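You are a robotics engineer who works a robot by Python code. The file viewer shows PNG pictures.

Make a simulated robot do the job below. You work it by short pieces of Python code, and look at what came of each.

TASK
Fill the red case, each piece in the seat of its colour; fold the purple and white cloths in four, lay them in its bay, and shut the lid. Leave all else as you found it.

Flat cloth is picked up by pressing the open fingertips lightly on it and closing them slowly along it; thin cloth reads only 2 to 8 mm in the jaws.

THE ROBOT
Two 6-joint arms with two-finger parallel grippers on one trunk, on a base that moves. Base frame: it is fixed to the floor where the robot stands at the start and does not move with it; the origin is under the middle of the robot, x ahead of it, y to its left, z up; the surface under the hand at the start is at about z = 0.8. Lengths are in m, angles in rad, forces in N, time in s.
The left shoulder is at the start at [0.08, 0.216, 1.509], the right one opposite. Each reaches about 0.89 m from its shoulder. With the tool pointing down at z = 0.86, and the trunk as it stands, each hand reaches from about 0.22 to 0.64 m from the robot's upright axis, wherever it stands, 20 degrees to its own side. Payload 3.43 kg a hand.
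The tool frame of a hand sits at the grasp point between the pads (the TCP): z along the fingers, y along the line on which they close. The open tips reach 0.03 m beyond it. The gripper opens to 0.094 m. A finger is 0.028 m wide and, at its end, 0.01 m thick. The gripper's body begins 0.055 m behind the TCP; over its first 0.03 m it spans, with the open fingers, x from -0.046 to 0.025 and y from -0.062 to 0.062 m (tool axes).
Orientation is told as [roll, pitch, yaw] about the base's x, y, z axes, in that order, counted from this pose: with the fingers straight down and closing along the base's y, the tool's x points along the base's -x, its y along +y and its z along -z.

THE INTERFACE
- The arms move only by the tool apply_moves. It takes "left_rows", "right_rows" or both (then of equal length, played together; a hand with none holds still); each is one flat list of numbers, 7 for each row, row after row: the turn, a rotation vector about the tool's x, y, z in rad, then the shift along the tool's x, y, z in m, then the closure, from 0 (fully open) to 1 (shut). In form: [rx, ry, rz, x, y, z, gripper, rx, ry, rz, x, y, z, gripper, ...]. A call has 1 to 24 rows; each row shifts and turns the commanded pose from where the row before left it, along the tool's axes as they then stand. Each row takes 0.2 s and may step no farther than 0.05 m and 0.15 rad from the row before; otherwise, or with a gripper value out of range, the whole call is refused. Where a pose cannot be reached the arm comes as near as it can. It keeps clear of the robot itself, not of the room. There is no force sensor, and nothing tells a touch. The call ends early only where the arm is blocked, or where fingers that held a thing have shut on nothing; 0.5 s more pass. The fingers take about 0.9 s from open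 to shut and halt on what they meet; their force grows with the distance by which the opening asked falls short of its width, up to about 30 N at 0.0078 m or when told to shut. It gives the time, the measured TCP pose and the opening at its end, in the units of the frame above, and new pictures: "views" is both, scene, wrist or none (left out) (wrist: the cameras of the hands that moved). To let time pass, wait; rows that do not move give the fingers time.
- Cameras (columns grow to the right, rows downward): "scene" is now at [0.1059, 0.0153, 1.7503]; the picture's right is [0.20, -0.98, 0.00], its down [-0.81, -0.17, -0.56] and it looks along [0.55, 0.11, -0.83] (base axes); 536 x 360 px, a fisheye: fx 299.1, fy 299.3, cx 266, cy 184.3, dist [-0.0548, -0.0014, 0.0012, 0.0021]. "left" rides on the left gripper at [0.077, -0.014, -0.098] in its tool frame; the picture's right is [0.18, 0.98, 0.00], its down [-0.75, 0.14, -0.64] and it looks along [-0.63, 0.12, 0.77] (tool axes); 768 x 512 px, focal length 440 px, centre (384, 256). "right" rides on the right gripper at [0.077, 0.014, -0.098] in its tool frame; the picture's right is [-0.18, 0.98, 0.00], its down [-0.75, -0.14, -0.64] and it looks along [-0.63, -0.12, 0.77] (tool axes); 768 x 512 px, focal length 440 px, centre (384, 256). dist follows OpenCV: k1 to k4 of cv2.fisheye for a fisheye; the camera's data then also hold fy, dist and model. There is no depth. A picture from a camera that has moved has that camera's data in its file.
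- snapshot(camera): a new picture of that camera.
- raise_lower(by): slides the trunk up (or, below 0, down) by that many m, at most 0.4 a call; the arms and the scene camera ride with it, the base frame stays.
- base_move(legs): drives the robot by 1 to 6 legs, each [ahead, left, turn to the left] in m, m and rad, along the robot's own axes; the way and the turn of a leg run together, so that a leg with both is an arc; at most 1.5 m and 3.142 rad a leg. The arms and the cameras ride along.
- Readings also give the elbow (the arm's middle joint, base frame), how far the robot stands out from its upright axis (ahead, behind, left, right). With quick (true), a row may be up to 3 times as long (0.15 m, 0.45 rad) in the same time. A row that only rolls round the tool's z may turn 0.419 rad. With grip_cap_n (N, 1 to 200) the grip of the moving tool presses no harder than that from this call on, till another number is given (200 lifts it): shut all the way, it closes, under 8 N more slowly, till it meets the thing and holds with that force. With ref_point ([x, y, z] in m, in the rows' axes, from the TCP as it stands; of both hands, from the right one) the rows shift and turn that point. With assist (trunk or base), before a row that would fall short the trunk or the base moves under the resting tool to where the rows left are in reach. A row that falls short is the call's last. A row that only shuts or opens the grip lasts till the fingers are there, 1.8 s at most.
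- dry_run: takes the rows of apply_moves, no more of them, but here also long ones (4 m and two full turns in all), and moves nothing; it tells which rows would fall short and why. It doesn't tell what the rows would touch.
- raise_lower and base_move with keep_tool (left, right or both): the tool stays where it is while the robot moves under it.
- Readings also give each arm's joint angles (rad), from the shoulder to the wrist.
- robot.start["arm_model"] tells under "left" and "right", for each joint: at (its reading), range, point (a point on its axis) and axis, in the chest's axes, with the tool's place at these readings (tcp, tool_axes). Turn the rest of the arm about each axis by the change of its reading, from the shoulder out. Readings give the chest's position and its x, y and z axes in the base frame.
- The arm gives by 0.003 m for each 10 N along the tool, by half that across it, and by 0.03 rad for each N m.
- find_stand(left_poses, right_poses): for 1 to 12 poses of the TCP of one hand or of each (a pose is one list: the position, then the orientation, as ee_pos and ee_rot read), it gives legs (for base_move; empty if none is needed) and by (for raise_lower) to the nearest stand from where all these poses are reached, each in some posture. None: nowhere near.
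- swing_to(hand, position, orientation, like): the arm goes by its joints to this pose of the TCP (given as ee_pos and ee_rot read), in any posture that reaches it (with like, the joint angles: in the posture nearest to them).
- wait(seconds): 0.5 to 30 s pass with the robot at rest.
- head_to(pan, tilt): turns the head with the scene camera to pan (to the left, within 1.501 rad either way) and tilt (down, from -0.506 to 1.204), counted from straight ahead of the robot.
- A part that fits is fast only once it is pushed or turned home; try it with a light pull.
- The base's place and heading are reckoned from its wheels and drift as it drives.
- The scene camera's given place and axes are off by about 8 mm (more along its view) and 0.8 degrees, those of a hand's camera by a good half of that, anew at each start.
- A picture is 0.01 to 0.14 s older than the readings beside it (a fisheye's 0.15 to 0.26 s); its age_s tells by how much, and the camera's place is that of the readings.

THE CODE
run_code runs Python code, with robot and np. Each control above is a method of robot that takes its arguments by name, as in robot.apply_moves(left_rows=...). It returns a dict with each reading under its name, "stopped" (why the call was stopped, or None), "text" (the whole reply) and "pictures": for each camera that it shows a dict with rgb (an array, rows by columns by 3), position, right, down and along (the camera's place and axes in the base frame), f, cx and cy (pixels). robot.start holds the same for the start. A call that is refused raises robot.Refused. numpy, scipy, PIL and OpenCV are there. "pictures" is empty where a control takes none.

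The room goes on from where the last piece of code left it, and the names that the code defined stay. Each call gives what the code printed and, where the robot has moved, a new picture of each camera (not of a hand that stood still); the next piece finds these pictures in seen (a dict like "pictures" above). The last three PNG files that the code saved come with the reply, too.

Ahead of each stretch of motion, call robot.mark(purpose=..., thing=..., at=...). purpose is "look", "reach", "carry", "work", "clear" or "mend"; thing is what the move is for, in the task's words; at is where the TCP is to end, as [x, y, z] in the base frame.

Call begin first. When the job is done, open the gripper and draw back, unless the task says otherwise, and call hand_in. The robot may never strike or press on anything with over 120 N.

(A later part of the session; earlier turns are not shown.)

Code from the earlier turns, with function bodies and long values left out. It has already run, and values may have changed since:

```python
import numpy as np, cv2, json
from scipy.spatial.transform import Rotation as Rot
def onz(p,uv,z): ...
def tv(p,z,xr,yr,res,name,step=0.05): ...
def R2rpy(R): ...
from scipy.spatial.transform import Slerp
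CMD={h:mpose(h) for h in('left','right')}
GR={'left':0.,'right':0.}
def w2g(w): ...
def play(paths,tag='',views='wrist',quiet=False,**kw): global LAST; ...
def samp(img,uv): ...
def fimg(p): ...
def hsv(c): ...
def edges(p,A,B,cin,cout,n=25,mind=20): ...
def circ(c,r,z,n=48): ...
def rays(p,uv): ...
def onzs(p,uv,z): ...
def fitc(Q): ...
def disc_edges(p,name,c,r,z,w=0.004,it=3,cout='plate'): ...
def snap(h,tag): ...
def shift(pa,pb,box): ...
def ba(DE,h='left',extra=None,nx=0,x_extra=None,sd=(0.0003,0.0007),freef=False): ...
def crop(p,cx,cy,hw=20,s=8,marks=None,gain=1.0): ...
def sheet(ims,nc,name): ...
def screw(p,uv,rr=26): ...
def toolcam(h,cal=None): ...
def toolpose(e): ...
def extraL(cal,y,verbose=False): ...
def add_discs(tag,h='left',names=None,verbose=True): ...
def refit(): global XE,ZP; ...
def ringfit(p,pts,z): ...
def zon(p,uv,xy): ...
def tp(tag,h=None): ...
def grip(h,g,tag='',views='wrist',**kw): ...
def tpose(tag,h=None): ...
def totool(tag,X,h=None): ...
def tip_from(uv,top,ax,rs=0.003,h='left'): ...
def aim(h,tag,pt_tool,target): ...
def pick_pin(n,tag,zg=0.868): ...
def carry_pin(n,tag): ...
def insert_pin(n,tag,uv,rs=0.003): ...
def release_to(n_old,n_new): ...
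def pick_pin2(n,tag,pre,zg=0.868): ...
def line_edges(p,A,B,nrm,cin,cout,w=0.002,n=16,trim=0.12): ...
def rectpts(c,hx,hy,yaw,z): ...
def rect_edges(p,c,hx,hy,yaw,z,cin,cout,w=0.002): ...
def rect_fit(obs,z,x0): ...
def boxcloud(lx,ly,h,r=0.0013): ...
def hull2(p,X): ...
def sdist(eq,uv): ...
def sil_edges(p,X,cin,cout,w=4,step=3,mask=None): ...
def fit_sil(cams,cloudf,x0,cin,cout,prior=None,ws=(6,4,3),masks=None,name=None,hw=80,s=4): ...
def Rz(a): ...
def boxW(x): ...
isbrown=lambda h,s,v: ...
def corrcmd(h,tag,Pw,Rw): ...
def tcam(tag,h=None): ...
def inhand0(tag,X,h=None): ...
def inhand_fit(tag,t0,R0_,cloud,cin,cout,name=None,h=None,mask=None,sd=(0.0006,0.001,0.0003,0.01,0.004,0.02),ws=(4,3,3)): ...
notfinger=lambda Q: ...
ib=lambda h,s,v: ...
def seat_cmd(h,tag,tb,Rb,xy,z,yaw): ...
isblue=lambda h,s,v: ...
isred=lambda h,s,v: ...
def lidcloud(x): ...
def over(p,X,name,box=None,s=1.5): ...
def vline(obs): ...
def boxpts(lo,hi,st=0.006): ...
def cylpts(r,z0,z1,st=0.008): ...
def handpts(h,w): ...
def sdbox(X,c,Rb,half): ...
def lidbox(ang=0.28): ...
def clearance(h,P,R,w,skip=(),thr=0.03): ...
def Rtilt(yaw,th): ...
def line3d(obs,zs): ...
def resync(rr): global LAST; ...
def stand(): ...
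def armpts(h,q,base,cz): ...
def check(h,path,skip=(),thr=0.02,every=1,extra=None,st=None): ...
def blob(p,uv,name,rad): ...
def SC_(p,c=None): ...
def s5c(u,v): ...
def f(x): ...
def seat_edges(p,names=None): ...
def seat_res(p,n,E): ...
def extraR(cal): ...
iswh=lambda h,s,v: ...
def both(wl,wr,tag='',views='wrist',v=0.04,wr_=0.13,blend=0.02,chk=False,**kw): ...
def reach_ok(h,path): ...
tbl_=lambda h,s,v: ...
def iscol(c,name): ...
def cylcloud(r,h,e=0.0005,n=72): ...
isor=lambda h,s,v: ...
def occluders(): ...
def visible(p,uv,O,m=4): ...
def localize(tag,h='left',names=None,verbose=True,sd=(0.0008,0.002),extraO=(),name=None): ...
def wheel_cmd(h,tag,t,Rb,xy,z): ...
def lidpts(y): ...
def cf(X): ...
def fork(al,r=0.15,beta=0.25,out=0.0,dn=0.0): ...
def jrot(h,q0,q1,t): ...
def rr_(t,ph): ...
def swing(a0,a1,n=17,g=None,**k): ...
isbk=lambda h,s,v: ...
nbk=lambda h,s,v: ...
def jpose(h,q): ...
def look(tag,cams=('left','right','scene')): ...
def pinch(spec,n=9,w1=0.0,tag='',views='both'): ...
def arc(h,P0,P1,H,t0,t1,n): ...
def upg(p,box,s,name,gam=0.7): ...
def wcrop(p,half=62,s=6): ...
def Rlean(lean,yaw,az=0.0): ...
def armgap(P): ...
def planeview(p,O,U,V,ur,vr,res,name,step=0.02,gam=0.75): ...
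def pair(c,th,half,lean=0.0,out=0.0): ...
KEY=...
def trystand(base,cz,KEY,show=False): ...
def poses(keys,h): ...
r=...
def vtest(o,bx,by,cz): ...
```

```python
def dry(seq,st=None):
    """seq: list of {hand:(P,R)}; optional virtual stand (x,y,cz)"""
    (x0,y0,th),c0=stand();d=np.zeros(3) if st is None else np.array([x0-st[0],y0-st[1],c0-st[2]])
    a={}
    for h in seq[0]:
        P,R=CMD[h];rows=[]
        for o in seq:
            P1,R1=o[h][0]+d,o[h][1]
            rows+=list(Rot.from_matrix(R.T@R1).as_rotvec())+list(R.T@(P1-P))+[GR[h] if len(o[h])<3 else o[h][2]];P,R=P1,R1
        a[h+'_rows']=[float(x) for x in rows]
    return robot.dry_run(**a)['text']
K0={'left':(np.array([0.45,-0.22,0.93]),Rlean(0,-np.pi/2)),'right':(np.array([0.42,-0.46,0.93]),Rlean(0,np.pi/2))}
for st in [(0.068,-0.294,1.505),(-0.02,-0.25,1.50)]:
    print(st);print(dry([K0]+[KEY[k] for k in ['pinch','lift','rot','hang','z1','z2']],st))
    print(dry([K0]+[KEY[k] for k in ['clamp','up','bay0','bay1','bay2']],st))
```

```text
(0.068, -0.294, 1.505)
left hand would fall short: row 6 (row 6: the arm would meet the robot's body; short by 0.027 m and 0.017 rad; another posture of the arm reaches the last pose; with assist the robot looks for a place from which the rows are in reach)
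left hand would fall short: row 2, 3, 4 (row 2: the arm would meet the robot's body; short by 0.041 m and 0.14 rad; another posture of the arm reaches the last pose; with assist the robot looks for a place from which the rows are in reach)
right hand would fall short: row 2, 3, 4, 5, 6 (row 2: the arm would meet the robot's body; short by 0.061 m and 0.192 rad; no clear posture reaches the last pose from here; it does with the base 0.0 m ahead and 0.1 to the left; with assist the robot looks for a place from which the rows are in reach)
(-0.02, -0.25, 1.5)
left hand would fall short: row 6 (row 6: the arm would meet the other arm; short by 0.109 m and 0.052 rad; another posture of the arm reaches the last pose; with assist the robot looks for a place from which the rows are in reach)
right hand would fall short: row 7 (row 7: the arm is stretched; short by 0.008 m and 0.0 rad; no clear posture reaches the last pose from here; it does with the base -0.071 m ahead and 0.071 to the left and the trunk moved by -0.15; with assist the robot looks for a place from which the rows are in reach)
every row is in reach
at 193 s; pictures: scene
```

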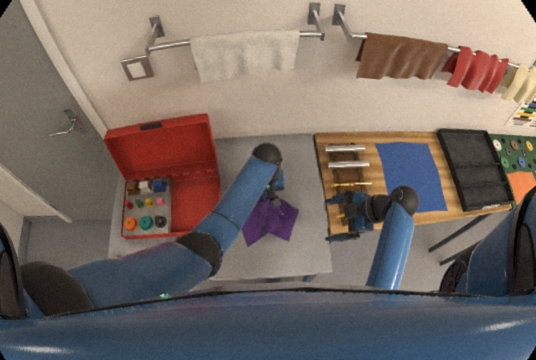

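```python
def seqF(y0,xc=0.41):
    return [pair((0.44,-0.31,0.829),0,0.065),pair((0.43,-0.30,0.93),0,0.10,0.05),pair((0.43,-0.28,1.06),0.1,0.113,0.38),pair((0.42,-0.24,1.06),0.8,0.113,0.33),
            pair((xc,y0,1.052),np.pi/2,0.113,0.3),pair((xc,y0-0.07,0.97),np.pi/2,0.113,0.08),pair((xc,y0-0.145,0.895),np.pi/2,0.113),pair((xc,y0-0.11,0.895),np.pi/2,0.113),pair((xc,y0-0.045,0.838),np.pi/2,0.113),
            pair((xc,y0-0.015,0.84),np.pi/2,0.07)]
def seqB(yc):
    return [pair((0.33,yc,0.90),0,0.06,0.5,0.12),pair((0.27,yc,0.80),0,0.05,0.7,0.12),pair((0.283,yc,0.822),0,0.05,0.7,0.12),pair((0.42,yc,1.08),0,0.05,0.7,0.12)]+[KEY[k] for k in ['bay0','bay1','bay2']]
import re
def short(t): return ' | '.join(re.sub(r'; (another|no clear|with assist).*','',l) for l in t.split('\n'))
for st,y0 in [((-0.01,-0.29,1.468),-0.19),((-0.01,-0.27,1.468),-0.19),((0.01,-0.29,1.468),-0.19),((-0.01,-0.29,1.45),-0.19),((-0.02,-0.27,1.45),-0.19)]:
    print(st,y0);print('  F',short(dry([K0]+seqF(y0),st)));print('  B',short(dry([K0]+seqB(y0-0.065),st)))
```

```text
(-0.01, -0.29, 1.468) -0.19
  F left hand would fall short: row 8 (row 8: the arm would meet the other arm; short by 0.006 m and 0.0 rad
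  B right hand would fall short: row 3, 4 (row 3: the arm would meet the robot's body; short by 0.028 m and 0.052 rad; the last pose is in reach with the trunk moved by -0.25 m
(-0.01, -0.27, 1.468) -0.19
  F left hand would fall short: row 8 (row 8: the arm would meet the other arm; short by 0.031 m and 0.017 rad
  B right hand would fall short: row 3 (row 3: the arm would meet the robot's body; short by 0.016 m and 0.035 rad; the last pose is in reach with the trunk moved by -0.25 m
(0.01, -0.29, 1.468) -0.19
  F every row is in reach
  B left hand would fall short: row 3 (row 3: the arm would meet the robot's body; short by 0.007 m and 0.017 rad | right hand would fall short: row 3, 4, 5, 6 (row 3: the arm would meet the robot's body; short by 0.052 m and 0.087 rad; the last pose is in reach with the trunk moved by -0.3 m
(-0.01, -0.29, 1.45) -0.19
  F left hand would fall short: row 8 (row 8: the arm would meet the other arm; short by 0.006 m and 0.0 rad
  B right hand would fall short: row 3, 4 (row 3: the arm would meet the robot's body; short by 0.028 m and 0.052 rad; the last pose is in reach with the trunk moved by -0.25 m
(-0.02, -0.27, 1.45) -0.19
  F left hand would fall short: row 8 (row 8: the arm would meet the other arm; short by 0.04 m and 0.035 rad
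  B right hand would fall short: row 3 (row 3: the arm would meet the robot's body; short by 0.004 m and 0.0 rad; the last pose is in reach with the trunk moved by -0.2 m
at 193 s; pictures: scene
```

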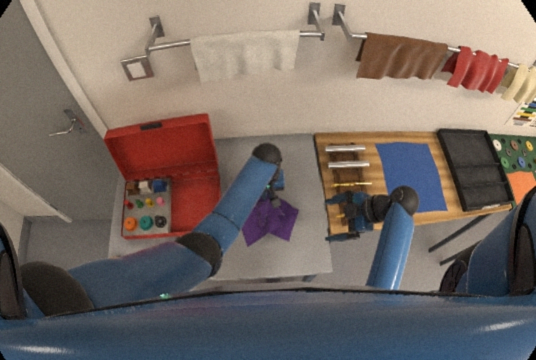

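```python
for y0 in [-0.19,-0.18]:
    print('F here',y0,short(dry([K0]+seqF(y0))))
print('F here xc .43',short(dry([K0]+seqF(-0.19,0.43))))
for st in [(0.04,-0.294,1.468),(0.025,-0.294,1.468),(0.0,-0.31,1.468)]: print(st,'F',short(dry([K0]+seqF(-0.19),st)))
for st in [(-0.05,-0.2,1.468),(-0.04,-0.23,1.468),(-0.05,-0.25,1.468),(-0.06,-0.2,1.42)]: print(st,'B',short(dry([K0]+seqB(-0.255),st)))
```

```text
F here -0.19 left hand would fall short: row 5, 6 (row 5: joint 3 at its end (1 is at the shoulder); short by 0.016 m and 0.14 rad
F here -0.18 left hand would fall short: row 5, 6 (row 5: joint 3 at its end (1 is at the shoulder); short by 0.016 m and 0.14 rad
F here xc .43 left hand would fall short: row 5, 6 (row 5: joint 3 at its end (1 is at the shoulder); short by 0.016 m and 0.14 rad
(0.04, -0.294, 1.468) F every row is in reach
(0.025, -0.294, 1.468) F every row is in reach
(0.0, -0.31, 1.468) F every row is in reach
(-0.05, -0.2, 1.468) B every row is in reach
(-0.04, -0.23, 1.468) B every row is in reach
(-0.05, -0.25, 1.468) B every row is in reach
(-0.06, -0.2, 1.42) B every row is in reach
at 193 s; pictures: scene
```

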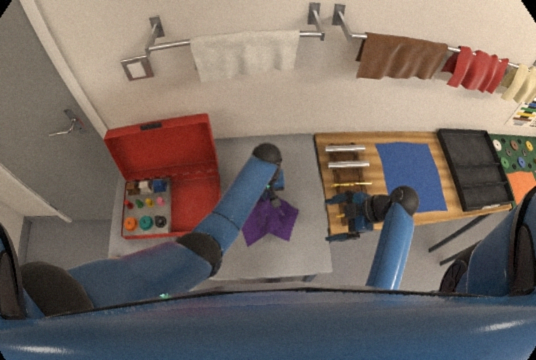

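```python
def seqF(y0,xc=0.41,ln=0.16):
    return [pair((0.44,-0.31,0.829),0,0.065),pair((0.435,-0.30,0.93),0,0.10,0.03),pair((0.43,-0.28,1.058),0.1,0.113,ln+0.04),pair((0.42,-0.24,1.058),0.8,0.113,ln+0.02),
            pair((xc,y0,1.052),np.pi/2,0.113,ln),pair((xc,y0-0.07,0.97),np.pi/2,0.113,0.0),pair((xc,y0-0.15,0.89),np.pi/2,0.113),pair((xc,y0-0.11,0.895),np.pi/2,0.113),pair((xc,y0-0.045,0.838),np.pi/2,0.113),
            pair((xc,y0-0.015,0.84),np.pi/2,0.07)]
for y0 in [-0.19,-0.2]:
  for ln in [0.12,0.18]: print(y0,ln,short(dry([K0]+seqF(y0,ln=ln),(0.068,-0.294,1.505))))
```

```text
-0.19 0.12 every row is in reach
-0.19 0.18 every row is in reach
-0.2 0.12 left hand would fall short: row 8 (row 8: the arm would meet the robot's body; short by 0.005 m and 0.0 rad
-0.2 0.18 left hand would fall short: row 8 (row 8: the arm would meet the robot's body; short by 0.005 m and 0.0 rad
at 193 s; pictures: scene
```

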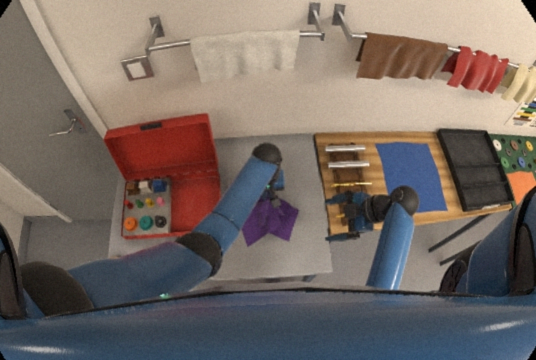

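```python
robot.mark(purpose='clear',thing='purple cloth',at=[0.565,-0.314,0.889])
rr=grip('left',w2g(0.04),'p3c','none')
rr=robot.raise_lower(by=0.037);resync(rr);print(stand())
yl,yr=-np.pi/2+0.28,np.pi/2-0.28
pl=np.array([0.435,-0.243,0.875]);pr=np.array([0.444,-0.374,0.875])
wl=[((0.52,-0.285,0.905),Rlean(0,-0.45),None),(pl,Rlean(0,yl),w2g(0.04))]
wr=[((0.42,-0.46,0.94),Rlean(0.05,np.pi/2-0.1),None),(pr,Rlean(0,yr),w2g(0.04))]
P=both(wl,wr,chk=3,v=0.035,wr_=0.14);print(armgap(P))
print(short(dry([{h:P[h][i] for h in P} for i in range(len(P['left']))])))
```

```text
left pos [ 0.5658 -0.3135  0.8523] rot [0.003, 0.0, 0.014] w 0.0403 | meas-cmd mm [0.8 0.5 0.3] rot [ 0.003  0.    -0.001] q [-0.508, 0.386, 0.0, 1.018, -0.003, -1.405, 0.529]
t 193.4 chest [0.0682, -0.2938, 1.4682] stopped None
((0.0687, -0.294, np.float64(0.007199875587869692)), 1.5053)
left
0 [ 0.558 -0.309  0.892]  [-0.52  0.36  1.06 -0.   -1.42  0.45] {}
3 [ 0.518 -0.284  0.903]  [-0.51  0.2   1.33  0.   -1.53  0.04] {}
6 [ 0.477 -0.264  0.89 ]  [-0.52  0.07  1.45  0.   -1.52 -0.36] {}
9 [ 0.44  -0.245  0.877]  [-0.53 -0.04  1.53  0.   -1.5  -0.72] {}
10 [ 0.435 -0.243  0.875]  [-0.53 -0.05  1.54  0.   -1.49 -0.77] {}
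right
0 [ 0.42  -0.487  0.996]  [ 0.38 -0.27  2.01  0.63 -1.78 -1.76] {}
3 [ 0.42  -0.472  0.964]  [ 0.07 -0.29  2.02  0.27 -1.64 -1.52] {}
6 [ 0.424 -0.444  0.928]  [-0.23 -0.23  1.88 -0.01 -1.61 -1.2 ] {}
9 [ 0.442 -0.382  0.881]  [-0.41 -0.09  1.61 -0.   -1.51 -0.89] {}
10 [ 0.444 -0.374  0.875]  [-0.42 -0.07  1.57  0.   -1.49 -0.86] {}
[120, 122, 126, 119, 105, 90, 75, 56, 37, 21, 19]
every row is in reach
at 195 s; pictures: scene, right, left
```

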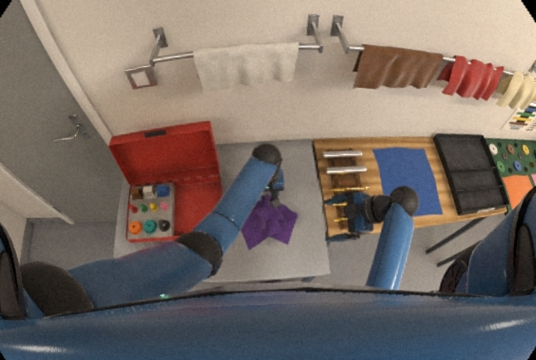

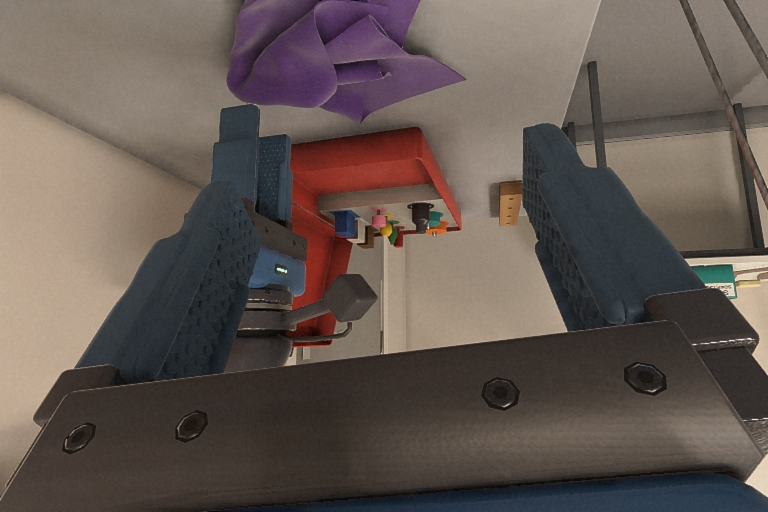

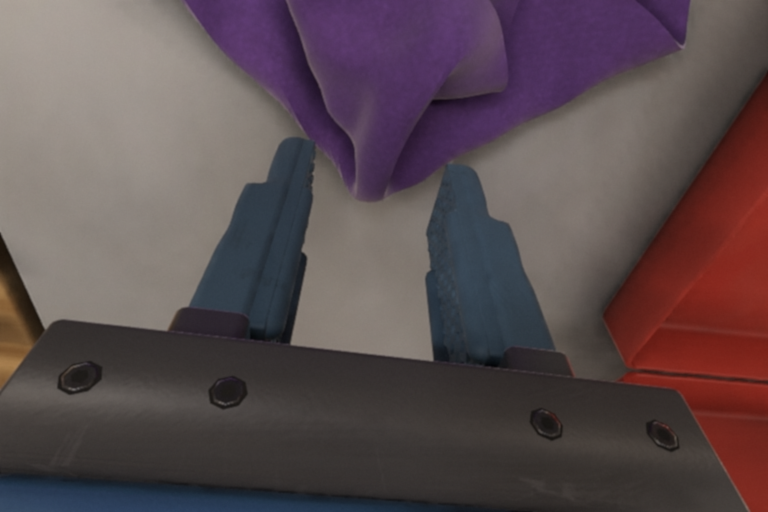

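```python
robot.mark(purpose='mend',thing='near corners of the purple cloth',at=[0.435,-0.243,0.829])
rr=play(P,'p3d','none')
cams,rr=look('p3e')
tv(cams['left'],0.802,(0.38,0.53),(-0.35,-0.19),0.00018,'l.png',0.01);tv(cams['right'],0.802,(0.38,0.53),(-0.44,-0.28),0.00018,'r.png',0.01)
```

```text
left pos [ 0.4348 -0.2433  0.8752] rot [0.002, -0.003, -1.286] w 0.0403 | meas-cmd mm [-0.2 -0.3  0.2] rot [-0.002 -0.003  0.005] q [-0.515, -0.061, 0.0, 1.557, 0.002, -1.491, -0.764]
right pos [ 0.4438 -0.3731  0.8763] rot [0.002, -0.003, 1.293] w 0.0403 | meas-cmd mm [-0.2  0.9  1.3] rot [0.003 0.001 0.002] q [-0.436, -0.066, 0.0, 1.564, 0.003, -1.497, -0.864]
t 197.3 chest [0.0683, -0.2938, 1.5053] stopped None
at 197 s; pictures: scene, right, left, l.png, r.png
```

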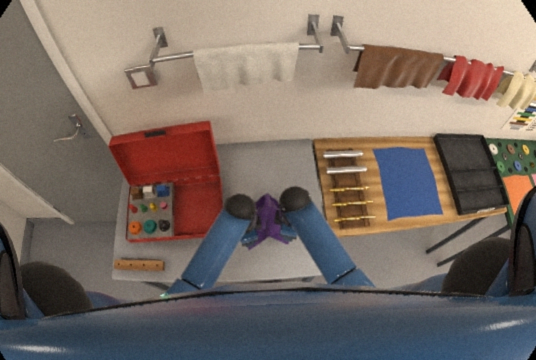

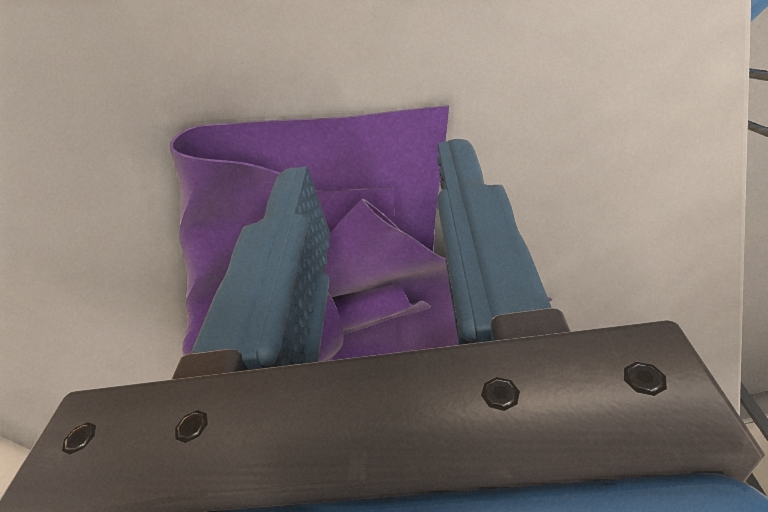

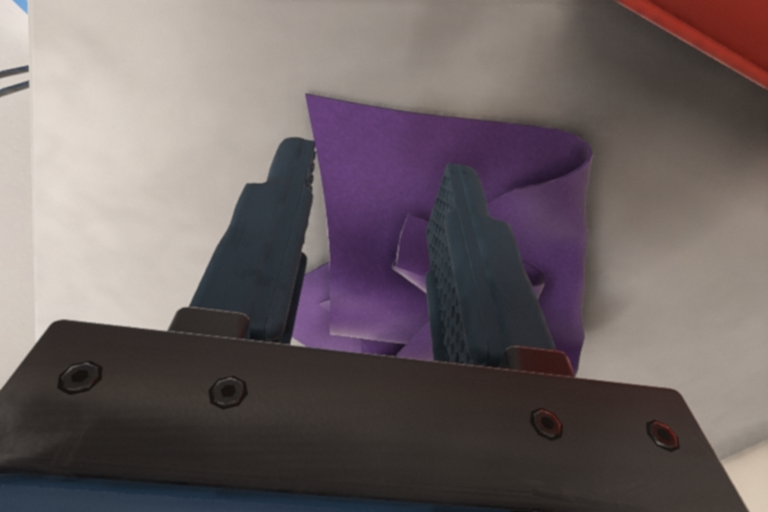

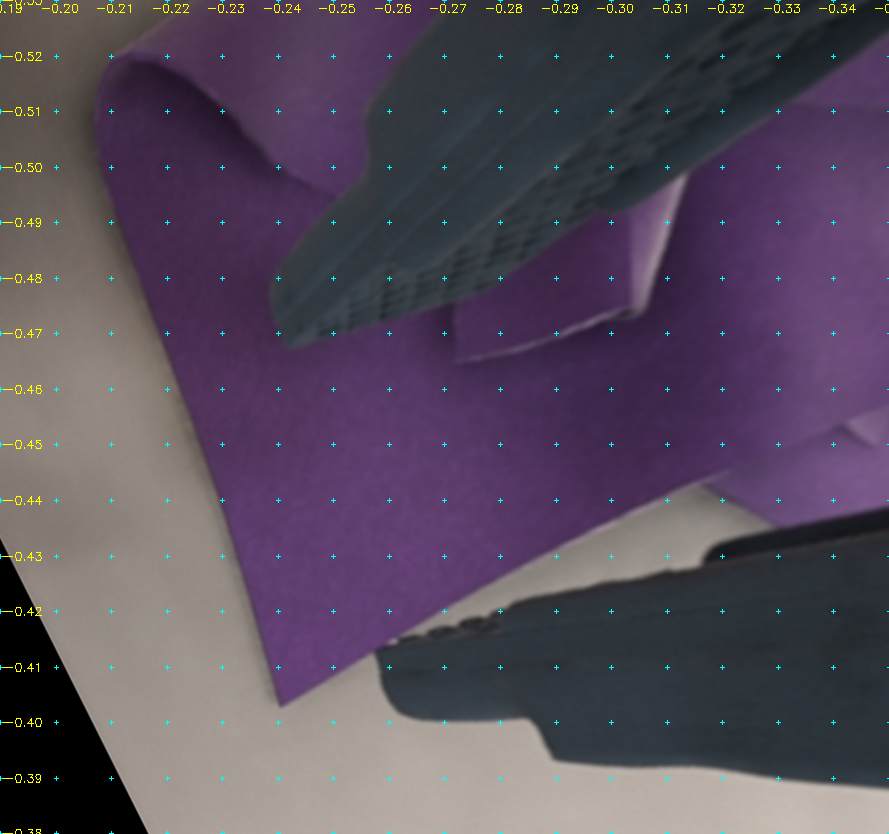

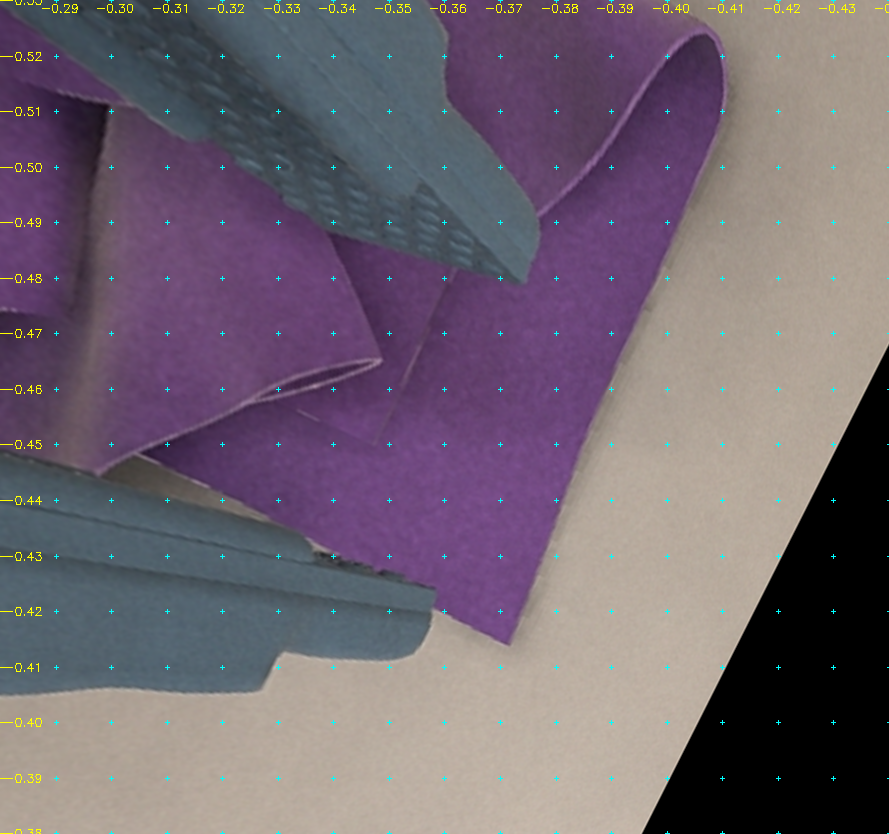

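```python
aL,aR=0.35,-0.35
pl=np.array([0.4343,-0.2445,0.829]);pr=np.array([0.4447,-0.3700,0.829])
P=both([(pl+[0,0,0.015],Rlean(0,-np.pi/2+aL),None),(pl,None,None)],[(pr+[0,0,0.015],Rlean(0,np.pi/2+aR),None),(pr,None,None)],chk=9,v=0.014,blend=0.005)
print(armgap(P));t=short(dry([{h:P[h][i] for h in P} for i in range(len(P['left']))]));print(t)
if t.startswith('every'):
    rr=play({h:p+[p[-1]] for h,p in P.items()},'p3f','none')
    rr=pinch({'left':0.017*np.array([np.cos(aL),np.sin(aL),0]),'right':0.017*np.array([np.cos(aR),np.sin(aR),0])},n=9,tag='p3g',views='none')
    cams,rr=look('p3h')
    upg(cams['left'],(220,20,560,300),3,'l.png');upg(cams['right'],(200,20,540,300),3,'r.png')
```

```text
left
0 [ 0.435 -0.243  0.868]  [-0.53 -0.05  1.52  0.   -1.47 -0.75] {}
4 [ 0.434 -0.244  0.829]  [-0.53 -0.01  1.35  0.   -1.34 -0.7 ] {'finger/table': -1}
right
0 [ 0.444 -0.373  0.868]  [-0.42 -0.07  1.54  0.   -1.47 -0.84] {}
4 [ 0.445 -0.37   0.829]  [-0.43 -0.03  1.37  0.   -1.34 -0.78] {'finger/table': -1}
[17, 13, 10, 10, 10]
every row is in reach
left pos [ 0.4343 -0.2448  0.8318] rot [0.002, -0.004, -1.224] w 0.04 | meas-cmd mm [ 0.  -0.3  2.8] rot [-0.003 -0.003 -0.003] q [-0.52, -0.024, 0.0, 1.374, 0.0, -1.346, -0.698]
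right pos [ 0.4446 -0.3687  0.832 ] rot [0.0, -0.002, 1.227] w 0.0403 | meas-cmd mm [-0.1  1.3  3. ] rot [ 0.002 -0.001  0.006] q [-0.447, -0.023, 0.0, 1.372, 0.002, -1.349, -0.787]
t 198.6 chest [0.0666, -0.2937, 1.5055] stopped None
left pos [ 0.4498 -0.2393  0.8318] rot [-0.005, -0.005, -1.22] w 0.0029 | meas-cmd mm [-0.5 -0.6  2.8] rot [-0.006  0.003  0.001] q [-0.478, 0.007, 0.0, 1.339, 0.007, -1.347, -0.735]
right pos [ 0.4603 -0.3744  0.832 ] rot [0.0, -0.007, 1.225] w 0.0032 | meas-cmd mm [-0.4  1.4  3. ] rot [ 0.007 -0.002  0.004] q [-0.41, 0.009, 0.0, 1.339, 0.005, -1.342, -0.824]
t 201.0 chest [0.0667, -0.2937, 1.5053] stopped None
at 201 s; pictures: scene, right, left, l.png, r.png
```

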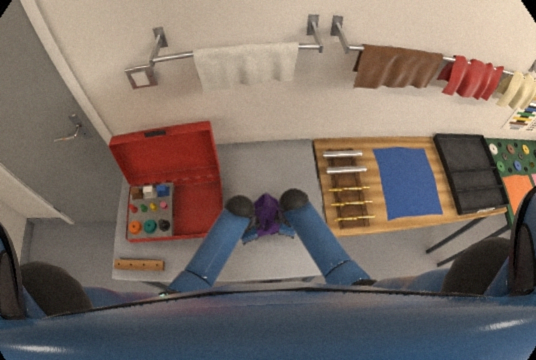

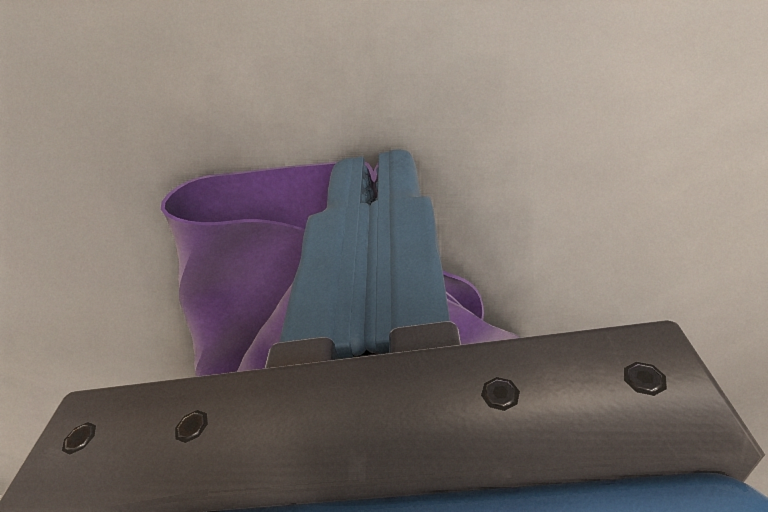

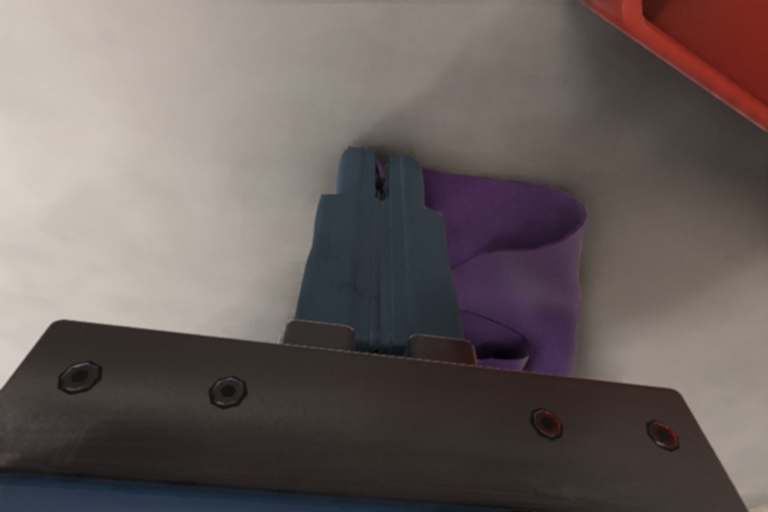

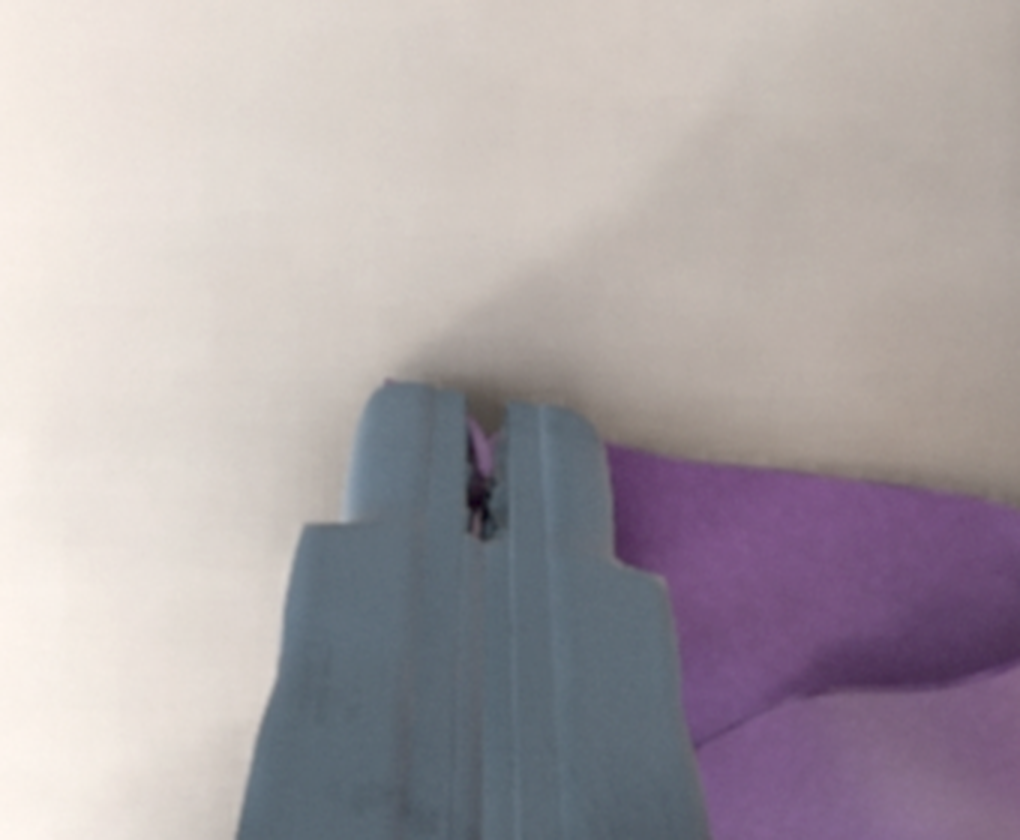

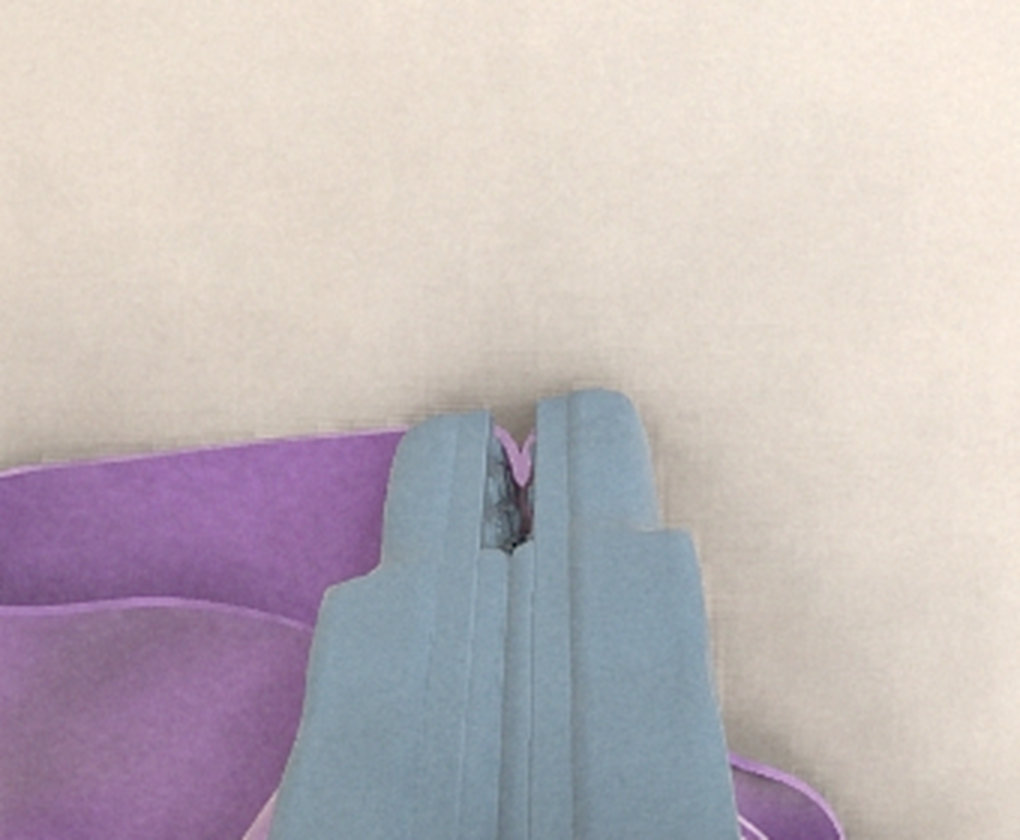

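```python
def pp(seq,tag,v=0.03,wr_=0.12,blend=0.02,chk=None,run=True,views='none',hold=0,grips=None):
    W={h:[(o[h][0],o[h][1],None if grips is None else grips[i]) for i,o in enumerate(seq)] for h in ['left','right']}
    # common timing for both hands
    L=[];prev={h:CMD[h] for h in W}
    for o in seq:
        L.append(max(max(np.linalg.norm(o[h][0]-prev[h][0])/v,Rot.from_matrix(prev[h][1].T@o[h][1]).magnitude()/wr_) for h in W)+1e-3);prev=o
    T=np.r_[0,np.cumsum(L)];tot=T[-1];N=max(1,int(np.ceil(tot+(1.5 if tot>1 else 0))))
    wgt=np.ones(N)
    if N>=3: wgt[0]=0.55;wgt[-1]=0.35
    if N>=5: wgt[-2]=0.75
    s=np.cumsum(wgt)/wgt.sum()*tot;P={}
    for h in W:
        PPs=np.array([CMD[h][0]]+[o[h][0] for o in seq]);sl=Slerp(T,Rot.from_matrix([CMD[h][1]]+[o[h][1] for o in seq]))
        GG=[GR[h]]
        for i in range(len(seq)): GG.append(GG[-1] if grips is None or grips[i] is None else grips[i])
        out=[]
        for t in s:
            t=min(t,tot);b=min(blend/v,t,tot-t);ts=np.linspace(t-b,t+b,9)
            out.append((np.array([np.interp(ts,T,PPs[:,j]).mean() for j in range(3)]),sl(t).as_matrix(),float(np.interp(t,T,GG))))
        P[h]=out+[out[-1]]*hold
    if chk:
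        for h in P: print(h);check(h,P[h],every=chk)
        print(armgap(P))
    n=len(P['left']);idx=sorted(set(np.linspace(0,n-1,min(n,24)).round().astype(int)))
    t=short(dry([{h:P[h][i] for h in P} for i in idx]));print(n,'rows:',t)
    if run and t.startswith('every'): return play(P,tag,views)
    return P
robot.mark(purpose='mend',thing='purple cloth (shake out flat)',at=[0.44,-0.175,1.06])
c=np.array([0.455,-0.307,0.87]);o1={'left':(CMD['left'][0]+[0,0.012,0.04],Rlean(0,-np.pi/2+0.25)),'right':(CMD['right'][0]+[-0.004,-0.012,0.04],Rlean(0,np.pi/2-0.25))}
rr=pp([o1,pair((0.455,-0.303,0.95),0,0.105,0.03),pair((0.45,-0.29,1.06),0.0,0.114,0.2)],'p3i',v=0.022,chk=6)
cams,rr=look('p3j')
upg(cams['scene'],(200,150,340,270),8,'s.png')
```

```text
left
0 [ 0.45  -0.235  0.84 ]  [-0.48  0.01  1.37  0.   -1.37 -0.77] {'finger/table': 10}
6 [ 0.454 -0.197  0.957]  [-0.38 -0.09  1.84 -0.02 -1.71 -1.2 ] {}
12 [ 0.45  -0.176  1.06 ]  [-0.36 -0.14  2.21 -0.07 -1.88 -1.24] {}
right
0 [ 0.46  -0.379  0.84 ]  [-0.39 -0.01  1.39  0.   -1.38 -0.85] {'finger/table': 10}
6 [ 0.455 -0.407  0.957]  [-0.32 -0.11  1.86 -0.01 -1.71 -1.24] {}
12 [ 0.45  -0.404  1.06 ]  [-0.37 -0.14  2.21 -0.08 -1.88 -1.22] {}
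[28, 42, 57, 73, 90, 106, 114, 118, 122, 125, 128, 131, 132]
13 rows: every row is in reach
left pos [ 0.4496 -0.1752  1.0603] rot [0.202, -0.009, -1.571] w 0.0029 | meas-cmd mm [-0.4  0.8  0.3] rot [-0.009 -0.002 -0.   ] q [-0.344, -0.159, 0.0, 2.229, -0.065, -1.876, -1.244]
right pos [ 0.4496 -0.4045  1.0605] rot [-0.199, -0.009, 1.571] w 0.0025 | meas-cmd mm [-0.4 -0.5  0.5] rot [0.009 0.001 0.   ] q [-0.384, -0.14, 0.0, 2.211, -0.068, -1.883, -1.22]
t 204.1 chest [0.068, -0.2939, 1.5053] stopped None
at 205 s; pictures: scene, right, left, s.png
```

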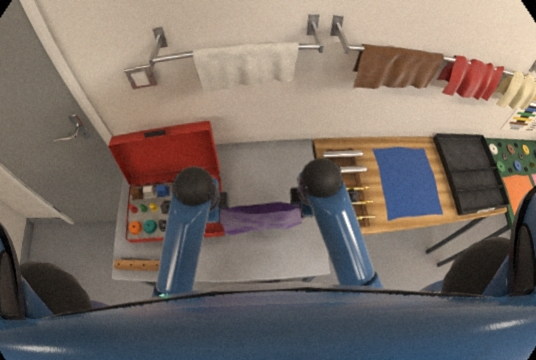

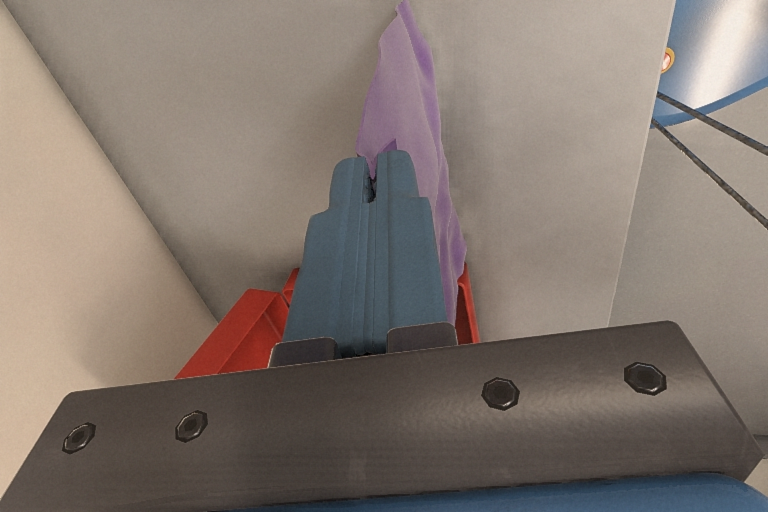

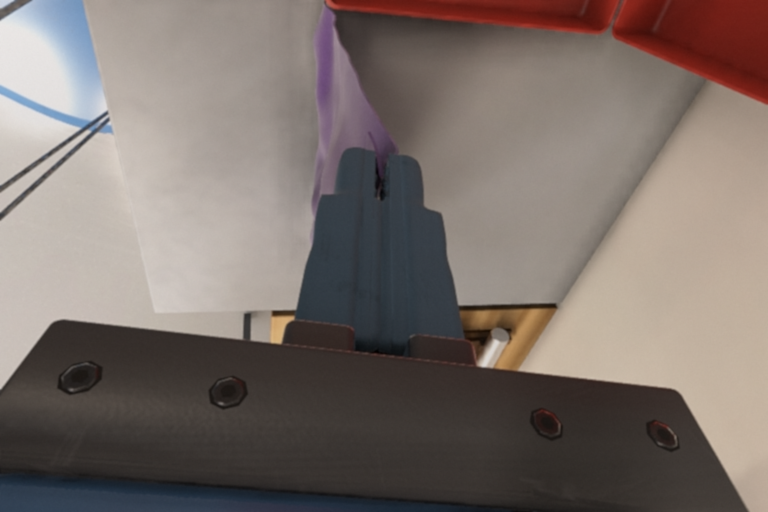

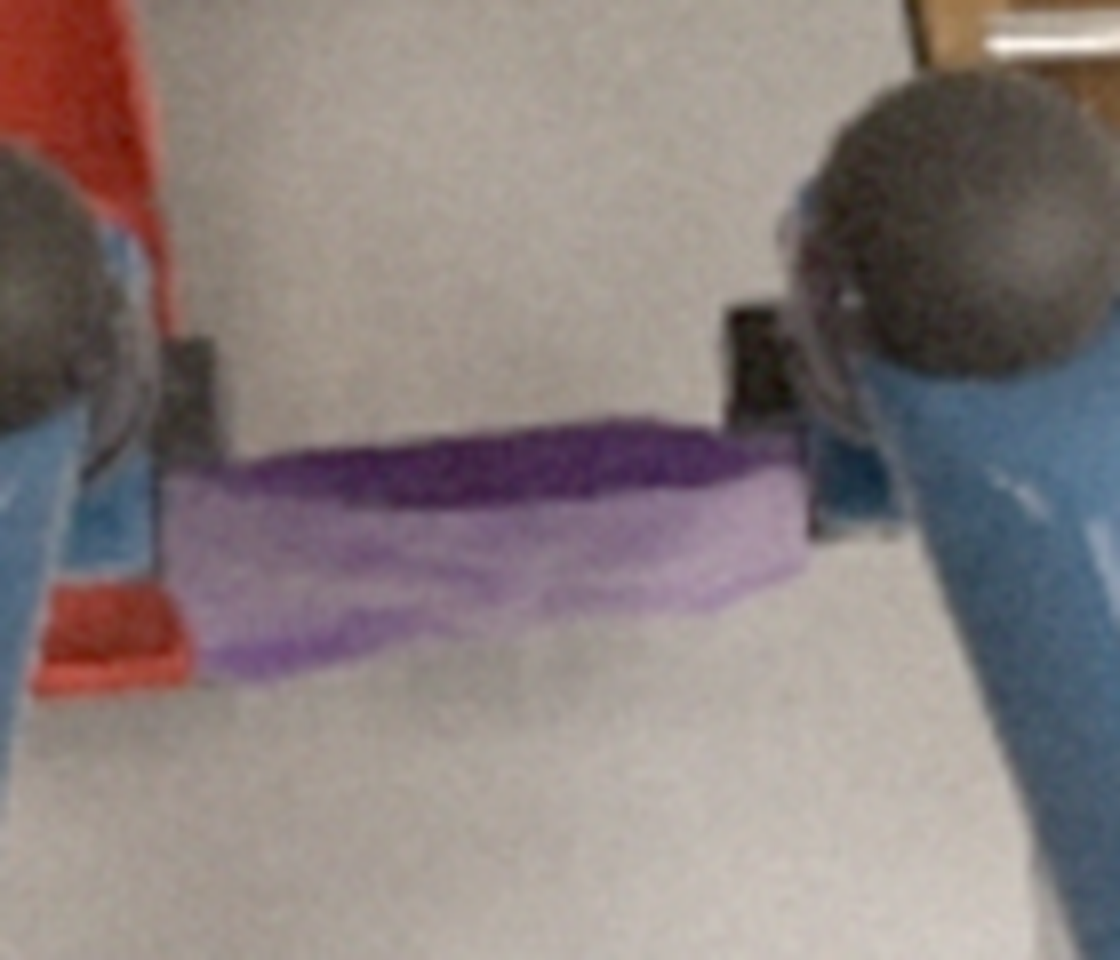

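```python
robot.mark(purpose='work',thing='purple cloth (first fold)',at=[0.296,-0.19,1.055])
rr=pp([pair((0.44,-0.275,1.06),0.4,0.114,0.19),pair((0.428,-0.25,1.06),0.8,0.114,0.18),pair((0.415,-0.22,1.058),1.2,0.114,0.17),pair((0.407,-0.19,1.054),np.pi/2,0.114,0.15)],'p3k',v=0.02,wr_=0.12,chk=5)
cams,rr=look('p3l')
upg(cams['scene'],(160,150,340,300),7,'s.png')
```

```text
left
0 [ 0.442 -0.175  1.06 ]  [-0.37 -0.17  2.24 -0.07 -1.88 -1.17] {}
5 [ 0.368 -0.17   1.06 ]  [-0.47 -0.36  2.4  -0.09 -1.86 -0.51] {}
10 [ 0.313 -0.178  1.058]  [-0.66 -0.5   2.47 -0.11 -1.84  0.22] {}
15 [ 0.293 -0.19   1.054]  [-0.78 -0.52  2.47 -0.11 -1.84  0.73] {}
right
0 [ 0.455 -0.4    1.06 ]  [-0.38 -0.13  2.2  -0.08 -1.89 -1.28] {}
5 [ 0.499 -0.352  1.06 ]  [-0.46  0.04  2.02 -0.09 -1.89 -1.76] {}
10 [ 0.52  -0.266  1.058]  [-0.62  0.21  1.8  -0.1  -1.87 -2.15] {}
15 [ 0.521 -0.19   1.054]  [-0.74  0.34  1.59 -0.11 -1.83 -2.42] {}
[130, 127, 128, 128, 127, 125, 121, 111, 100, 90, 81, 71, 61, 52, 46, 43]
16 rows: every row is in reach
left pos [ 0.2932 -0.1887  1.0536] rot [-0.009, -0.15, 0.002] w 0.0025 | meas-cmd mm [ 0.2  1.3 -0.4] rot [-0.009 -0.     0.001] q [-0.757, -0.534, 0.0, 2.48, -0.099, -1.831, 0.733]
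right pos [ 0.5205 -0.1896  1.0555] rot [-0.003, 0.154, -3.14] w 0.0022 | meas-cmd mm [-0.5  0.4  1.5] rot [ 0.003 -0.004  0.002] q [-0.757, 0.351, 0.0, 1.592, -0.105, -1.826, -2.426]
t 210.0 chest [0.068, -0.2935, 1.5053] stopped None
at 210 s; pictures: scene, right, left, s.png
```

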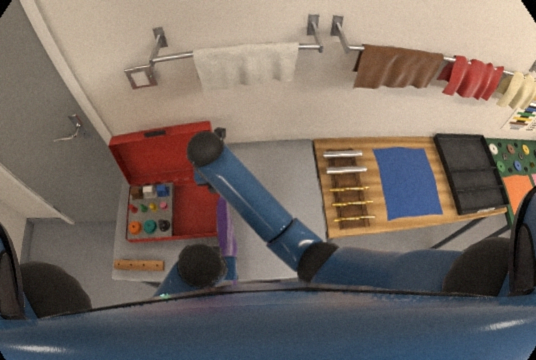

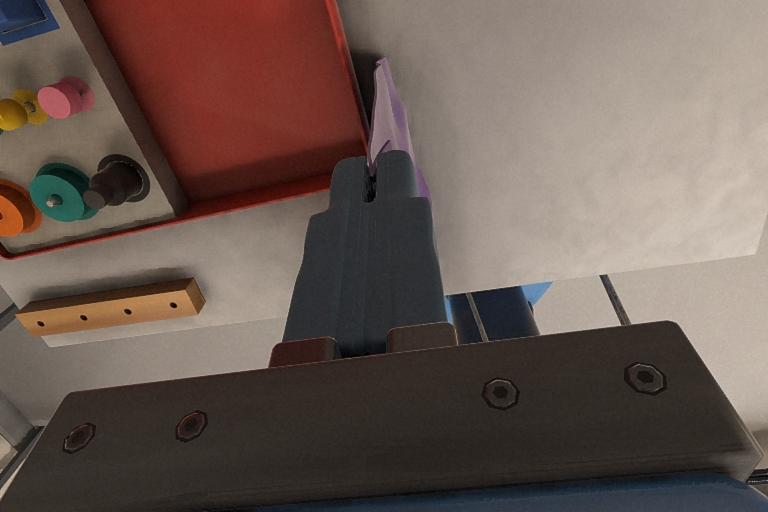

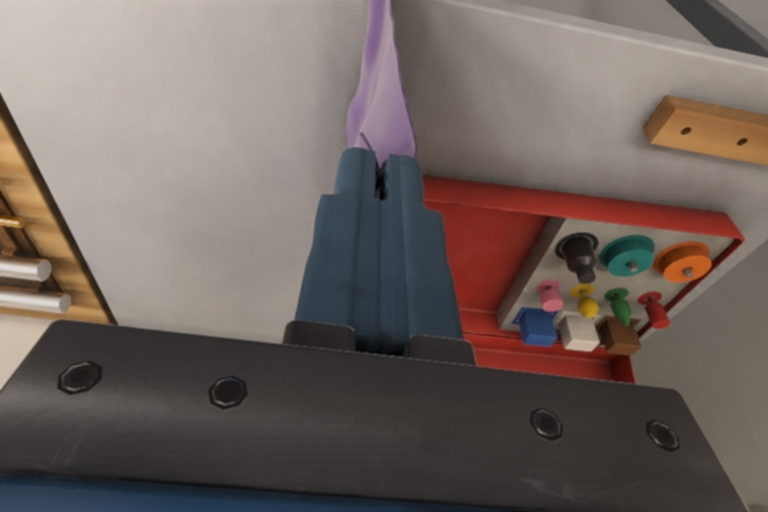

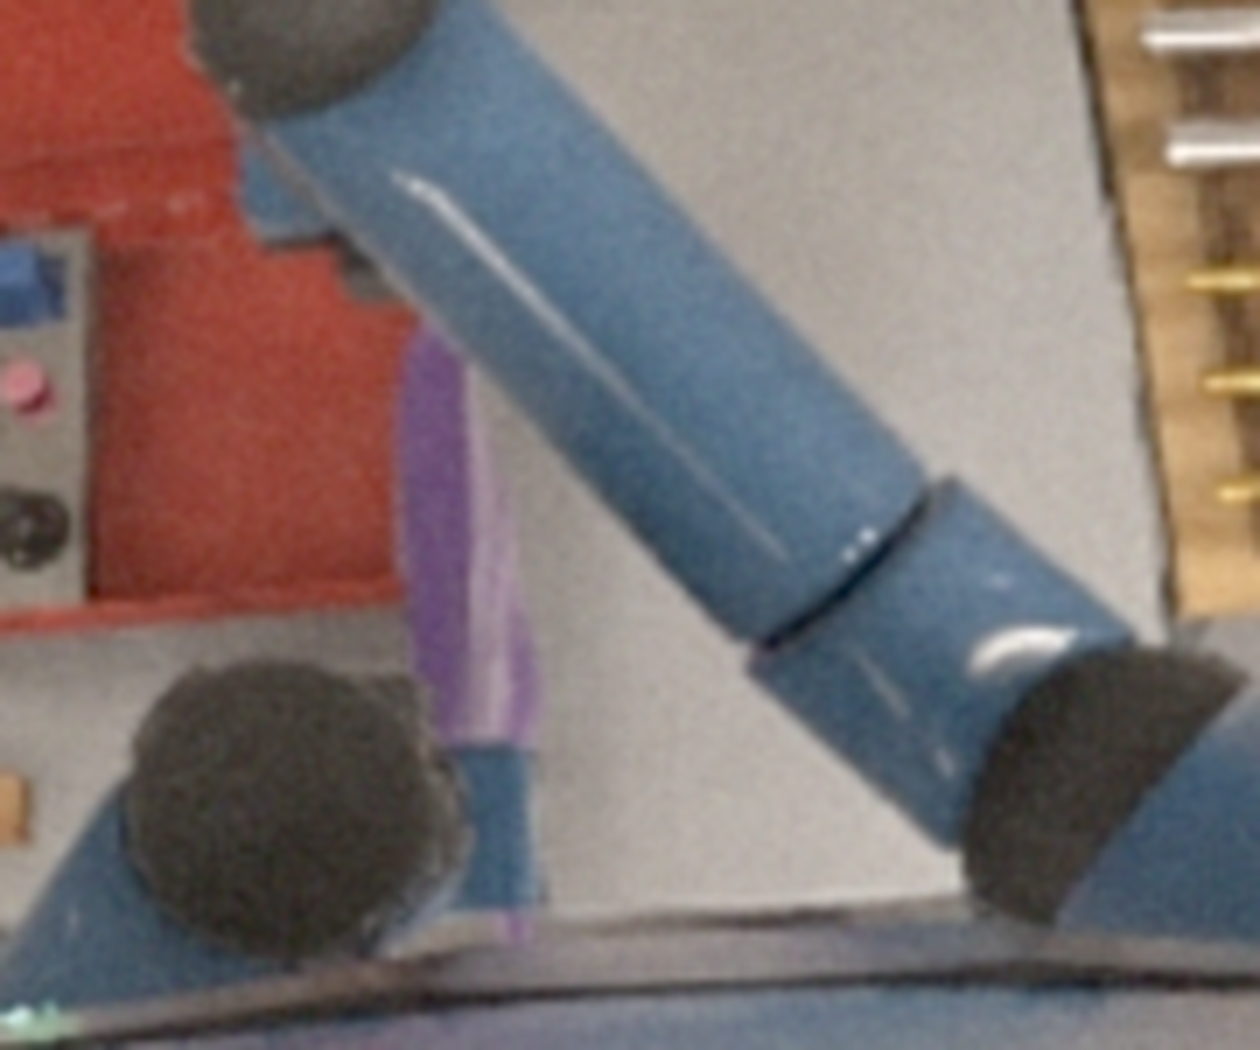

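```python
Lc,Rc=cams['left'],cams['right']
for z in [0.80,0.81,0.82]: print(z,np.round(onz(Rc,(383,58),z),4))
print('edge R',[np.round(onz(Rc,u,0.7997),4) for u in [(50,346),(260,319),(447,294),(600,274),(757,253)]])
print('edge L',[np.round(onz(Lc,u,0.7997),4) for u in [(470,3),(600,28),(760,64)]])
upg(Rc,(330,30,470,220),6,'r.png');upg(Lc,(320,0,560,200),5,'l.png',1.0)
```

```text
0.8 [ 0.537  -0.1861  0.8   ]
0.81 [ 0.5382 -0.1867  0.81  ]
0.82 [ 0.5395 -0.1873  0.82  ]
edge R [array([0.3067, 0.2477, 0.7997]), array([ 0.3065, -0.0073,  0.7997]), array([ 0.3075, -0.2091,  0.7997]), array([ 0.3076, -0.3588,  0.7997]), array([ 0.3084, -0.4998,  0.7997])]
edge L [array([ 0.3055, -0.1306,  0.7997]), array([ 0.3036, -0.0341,  0.7997]), array([0.3044, 0.096 , 0.7997])]
at 210 s; pictures: r.png, l.png
```

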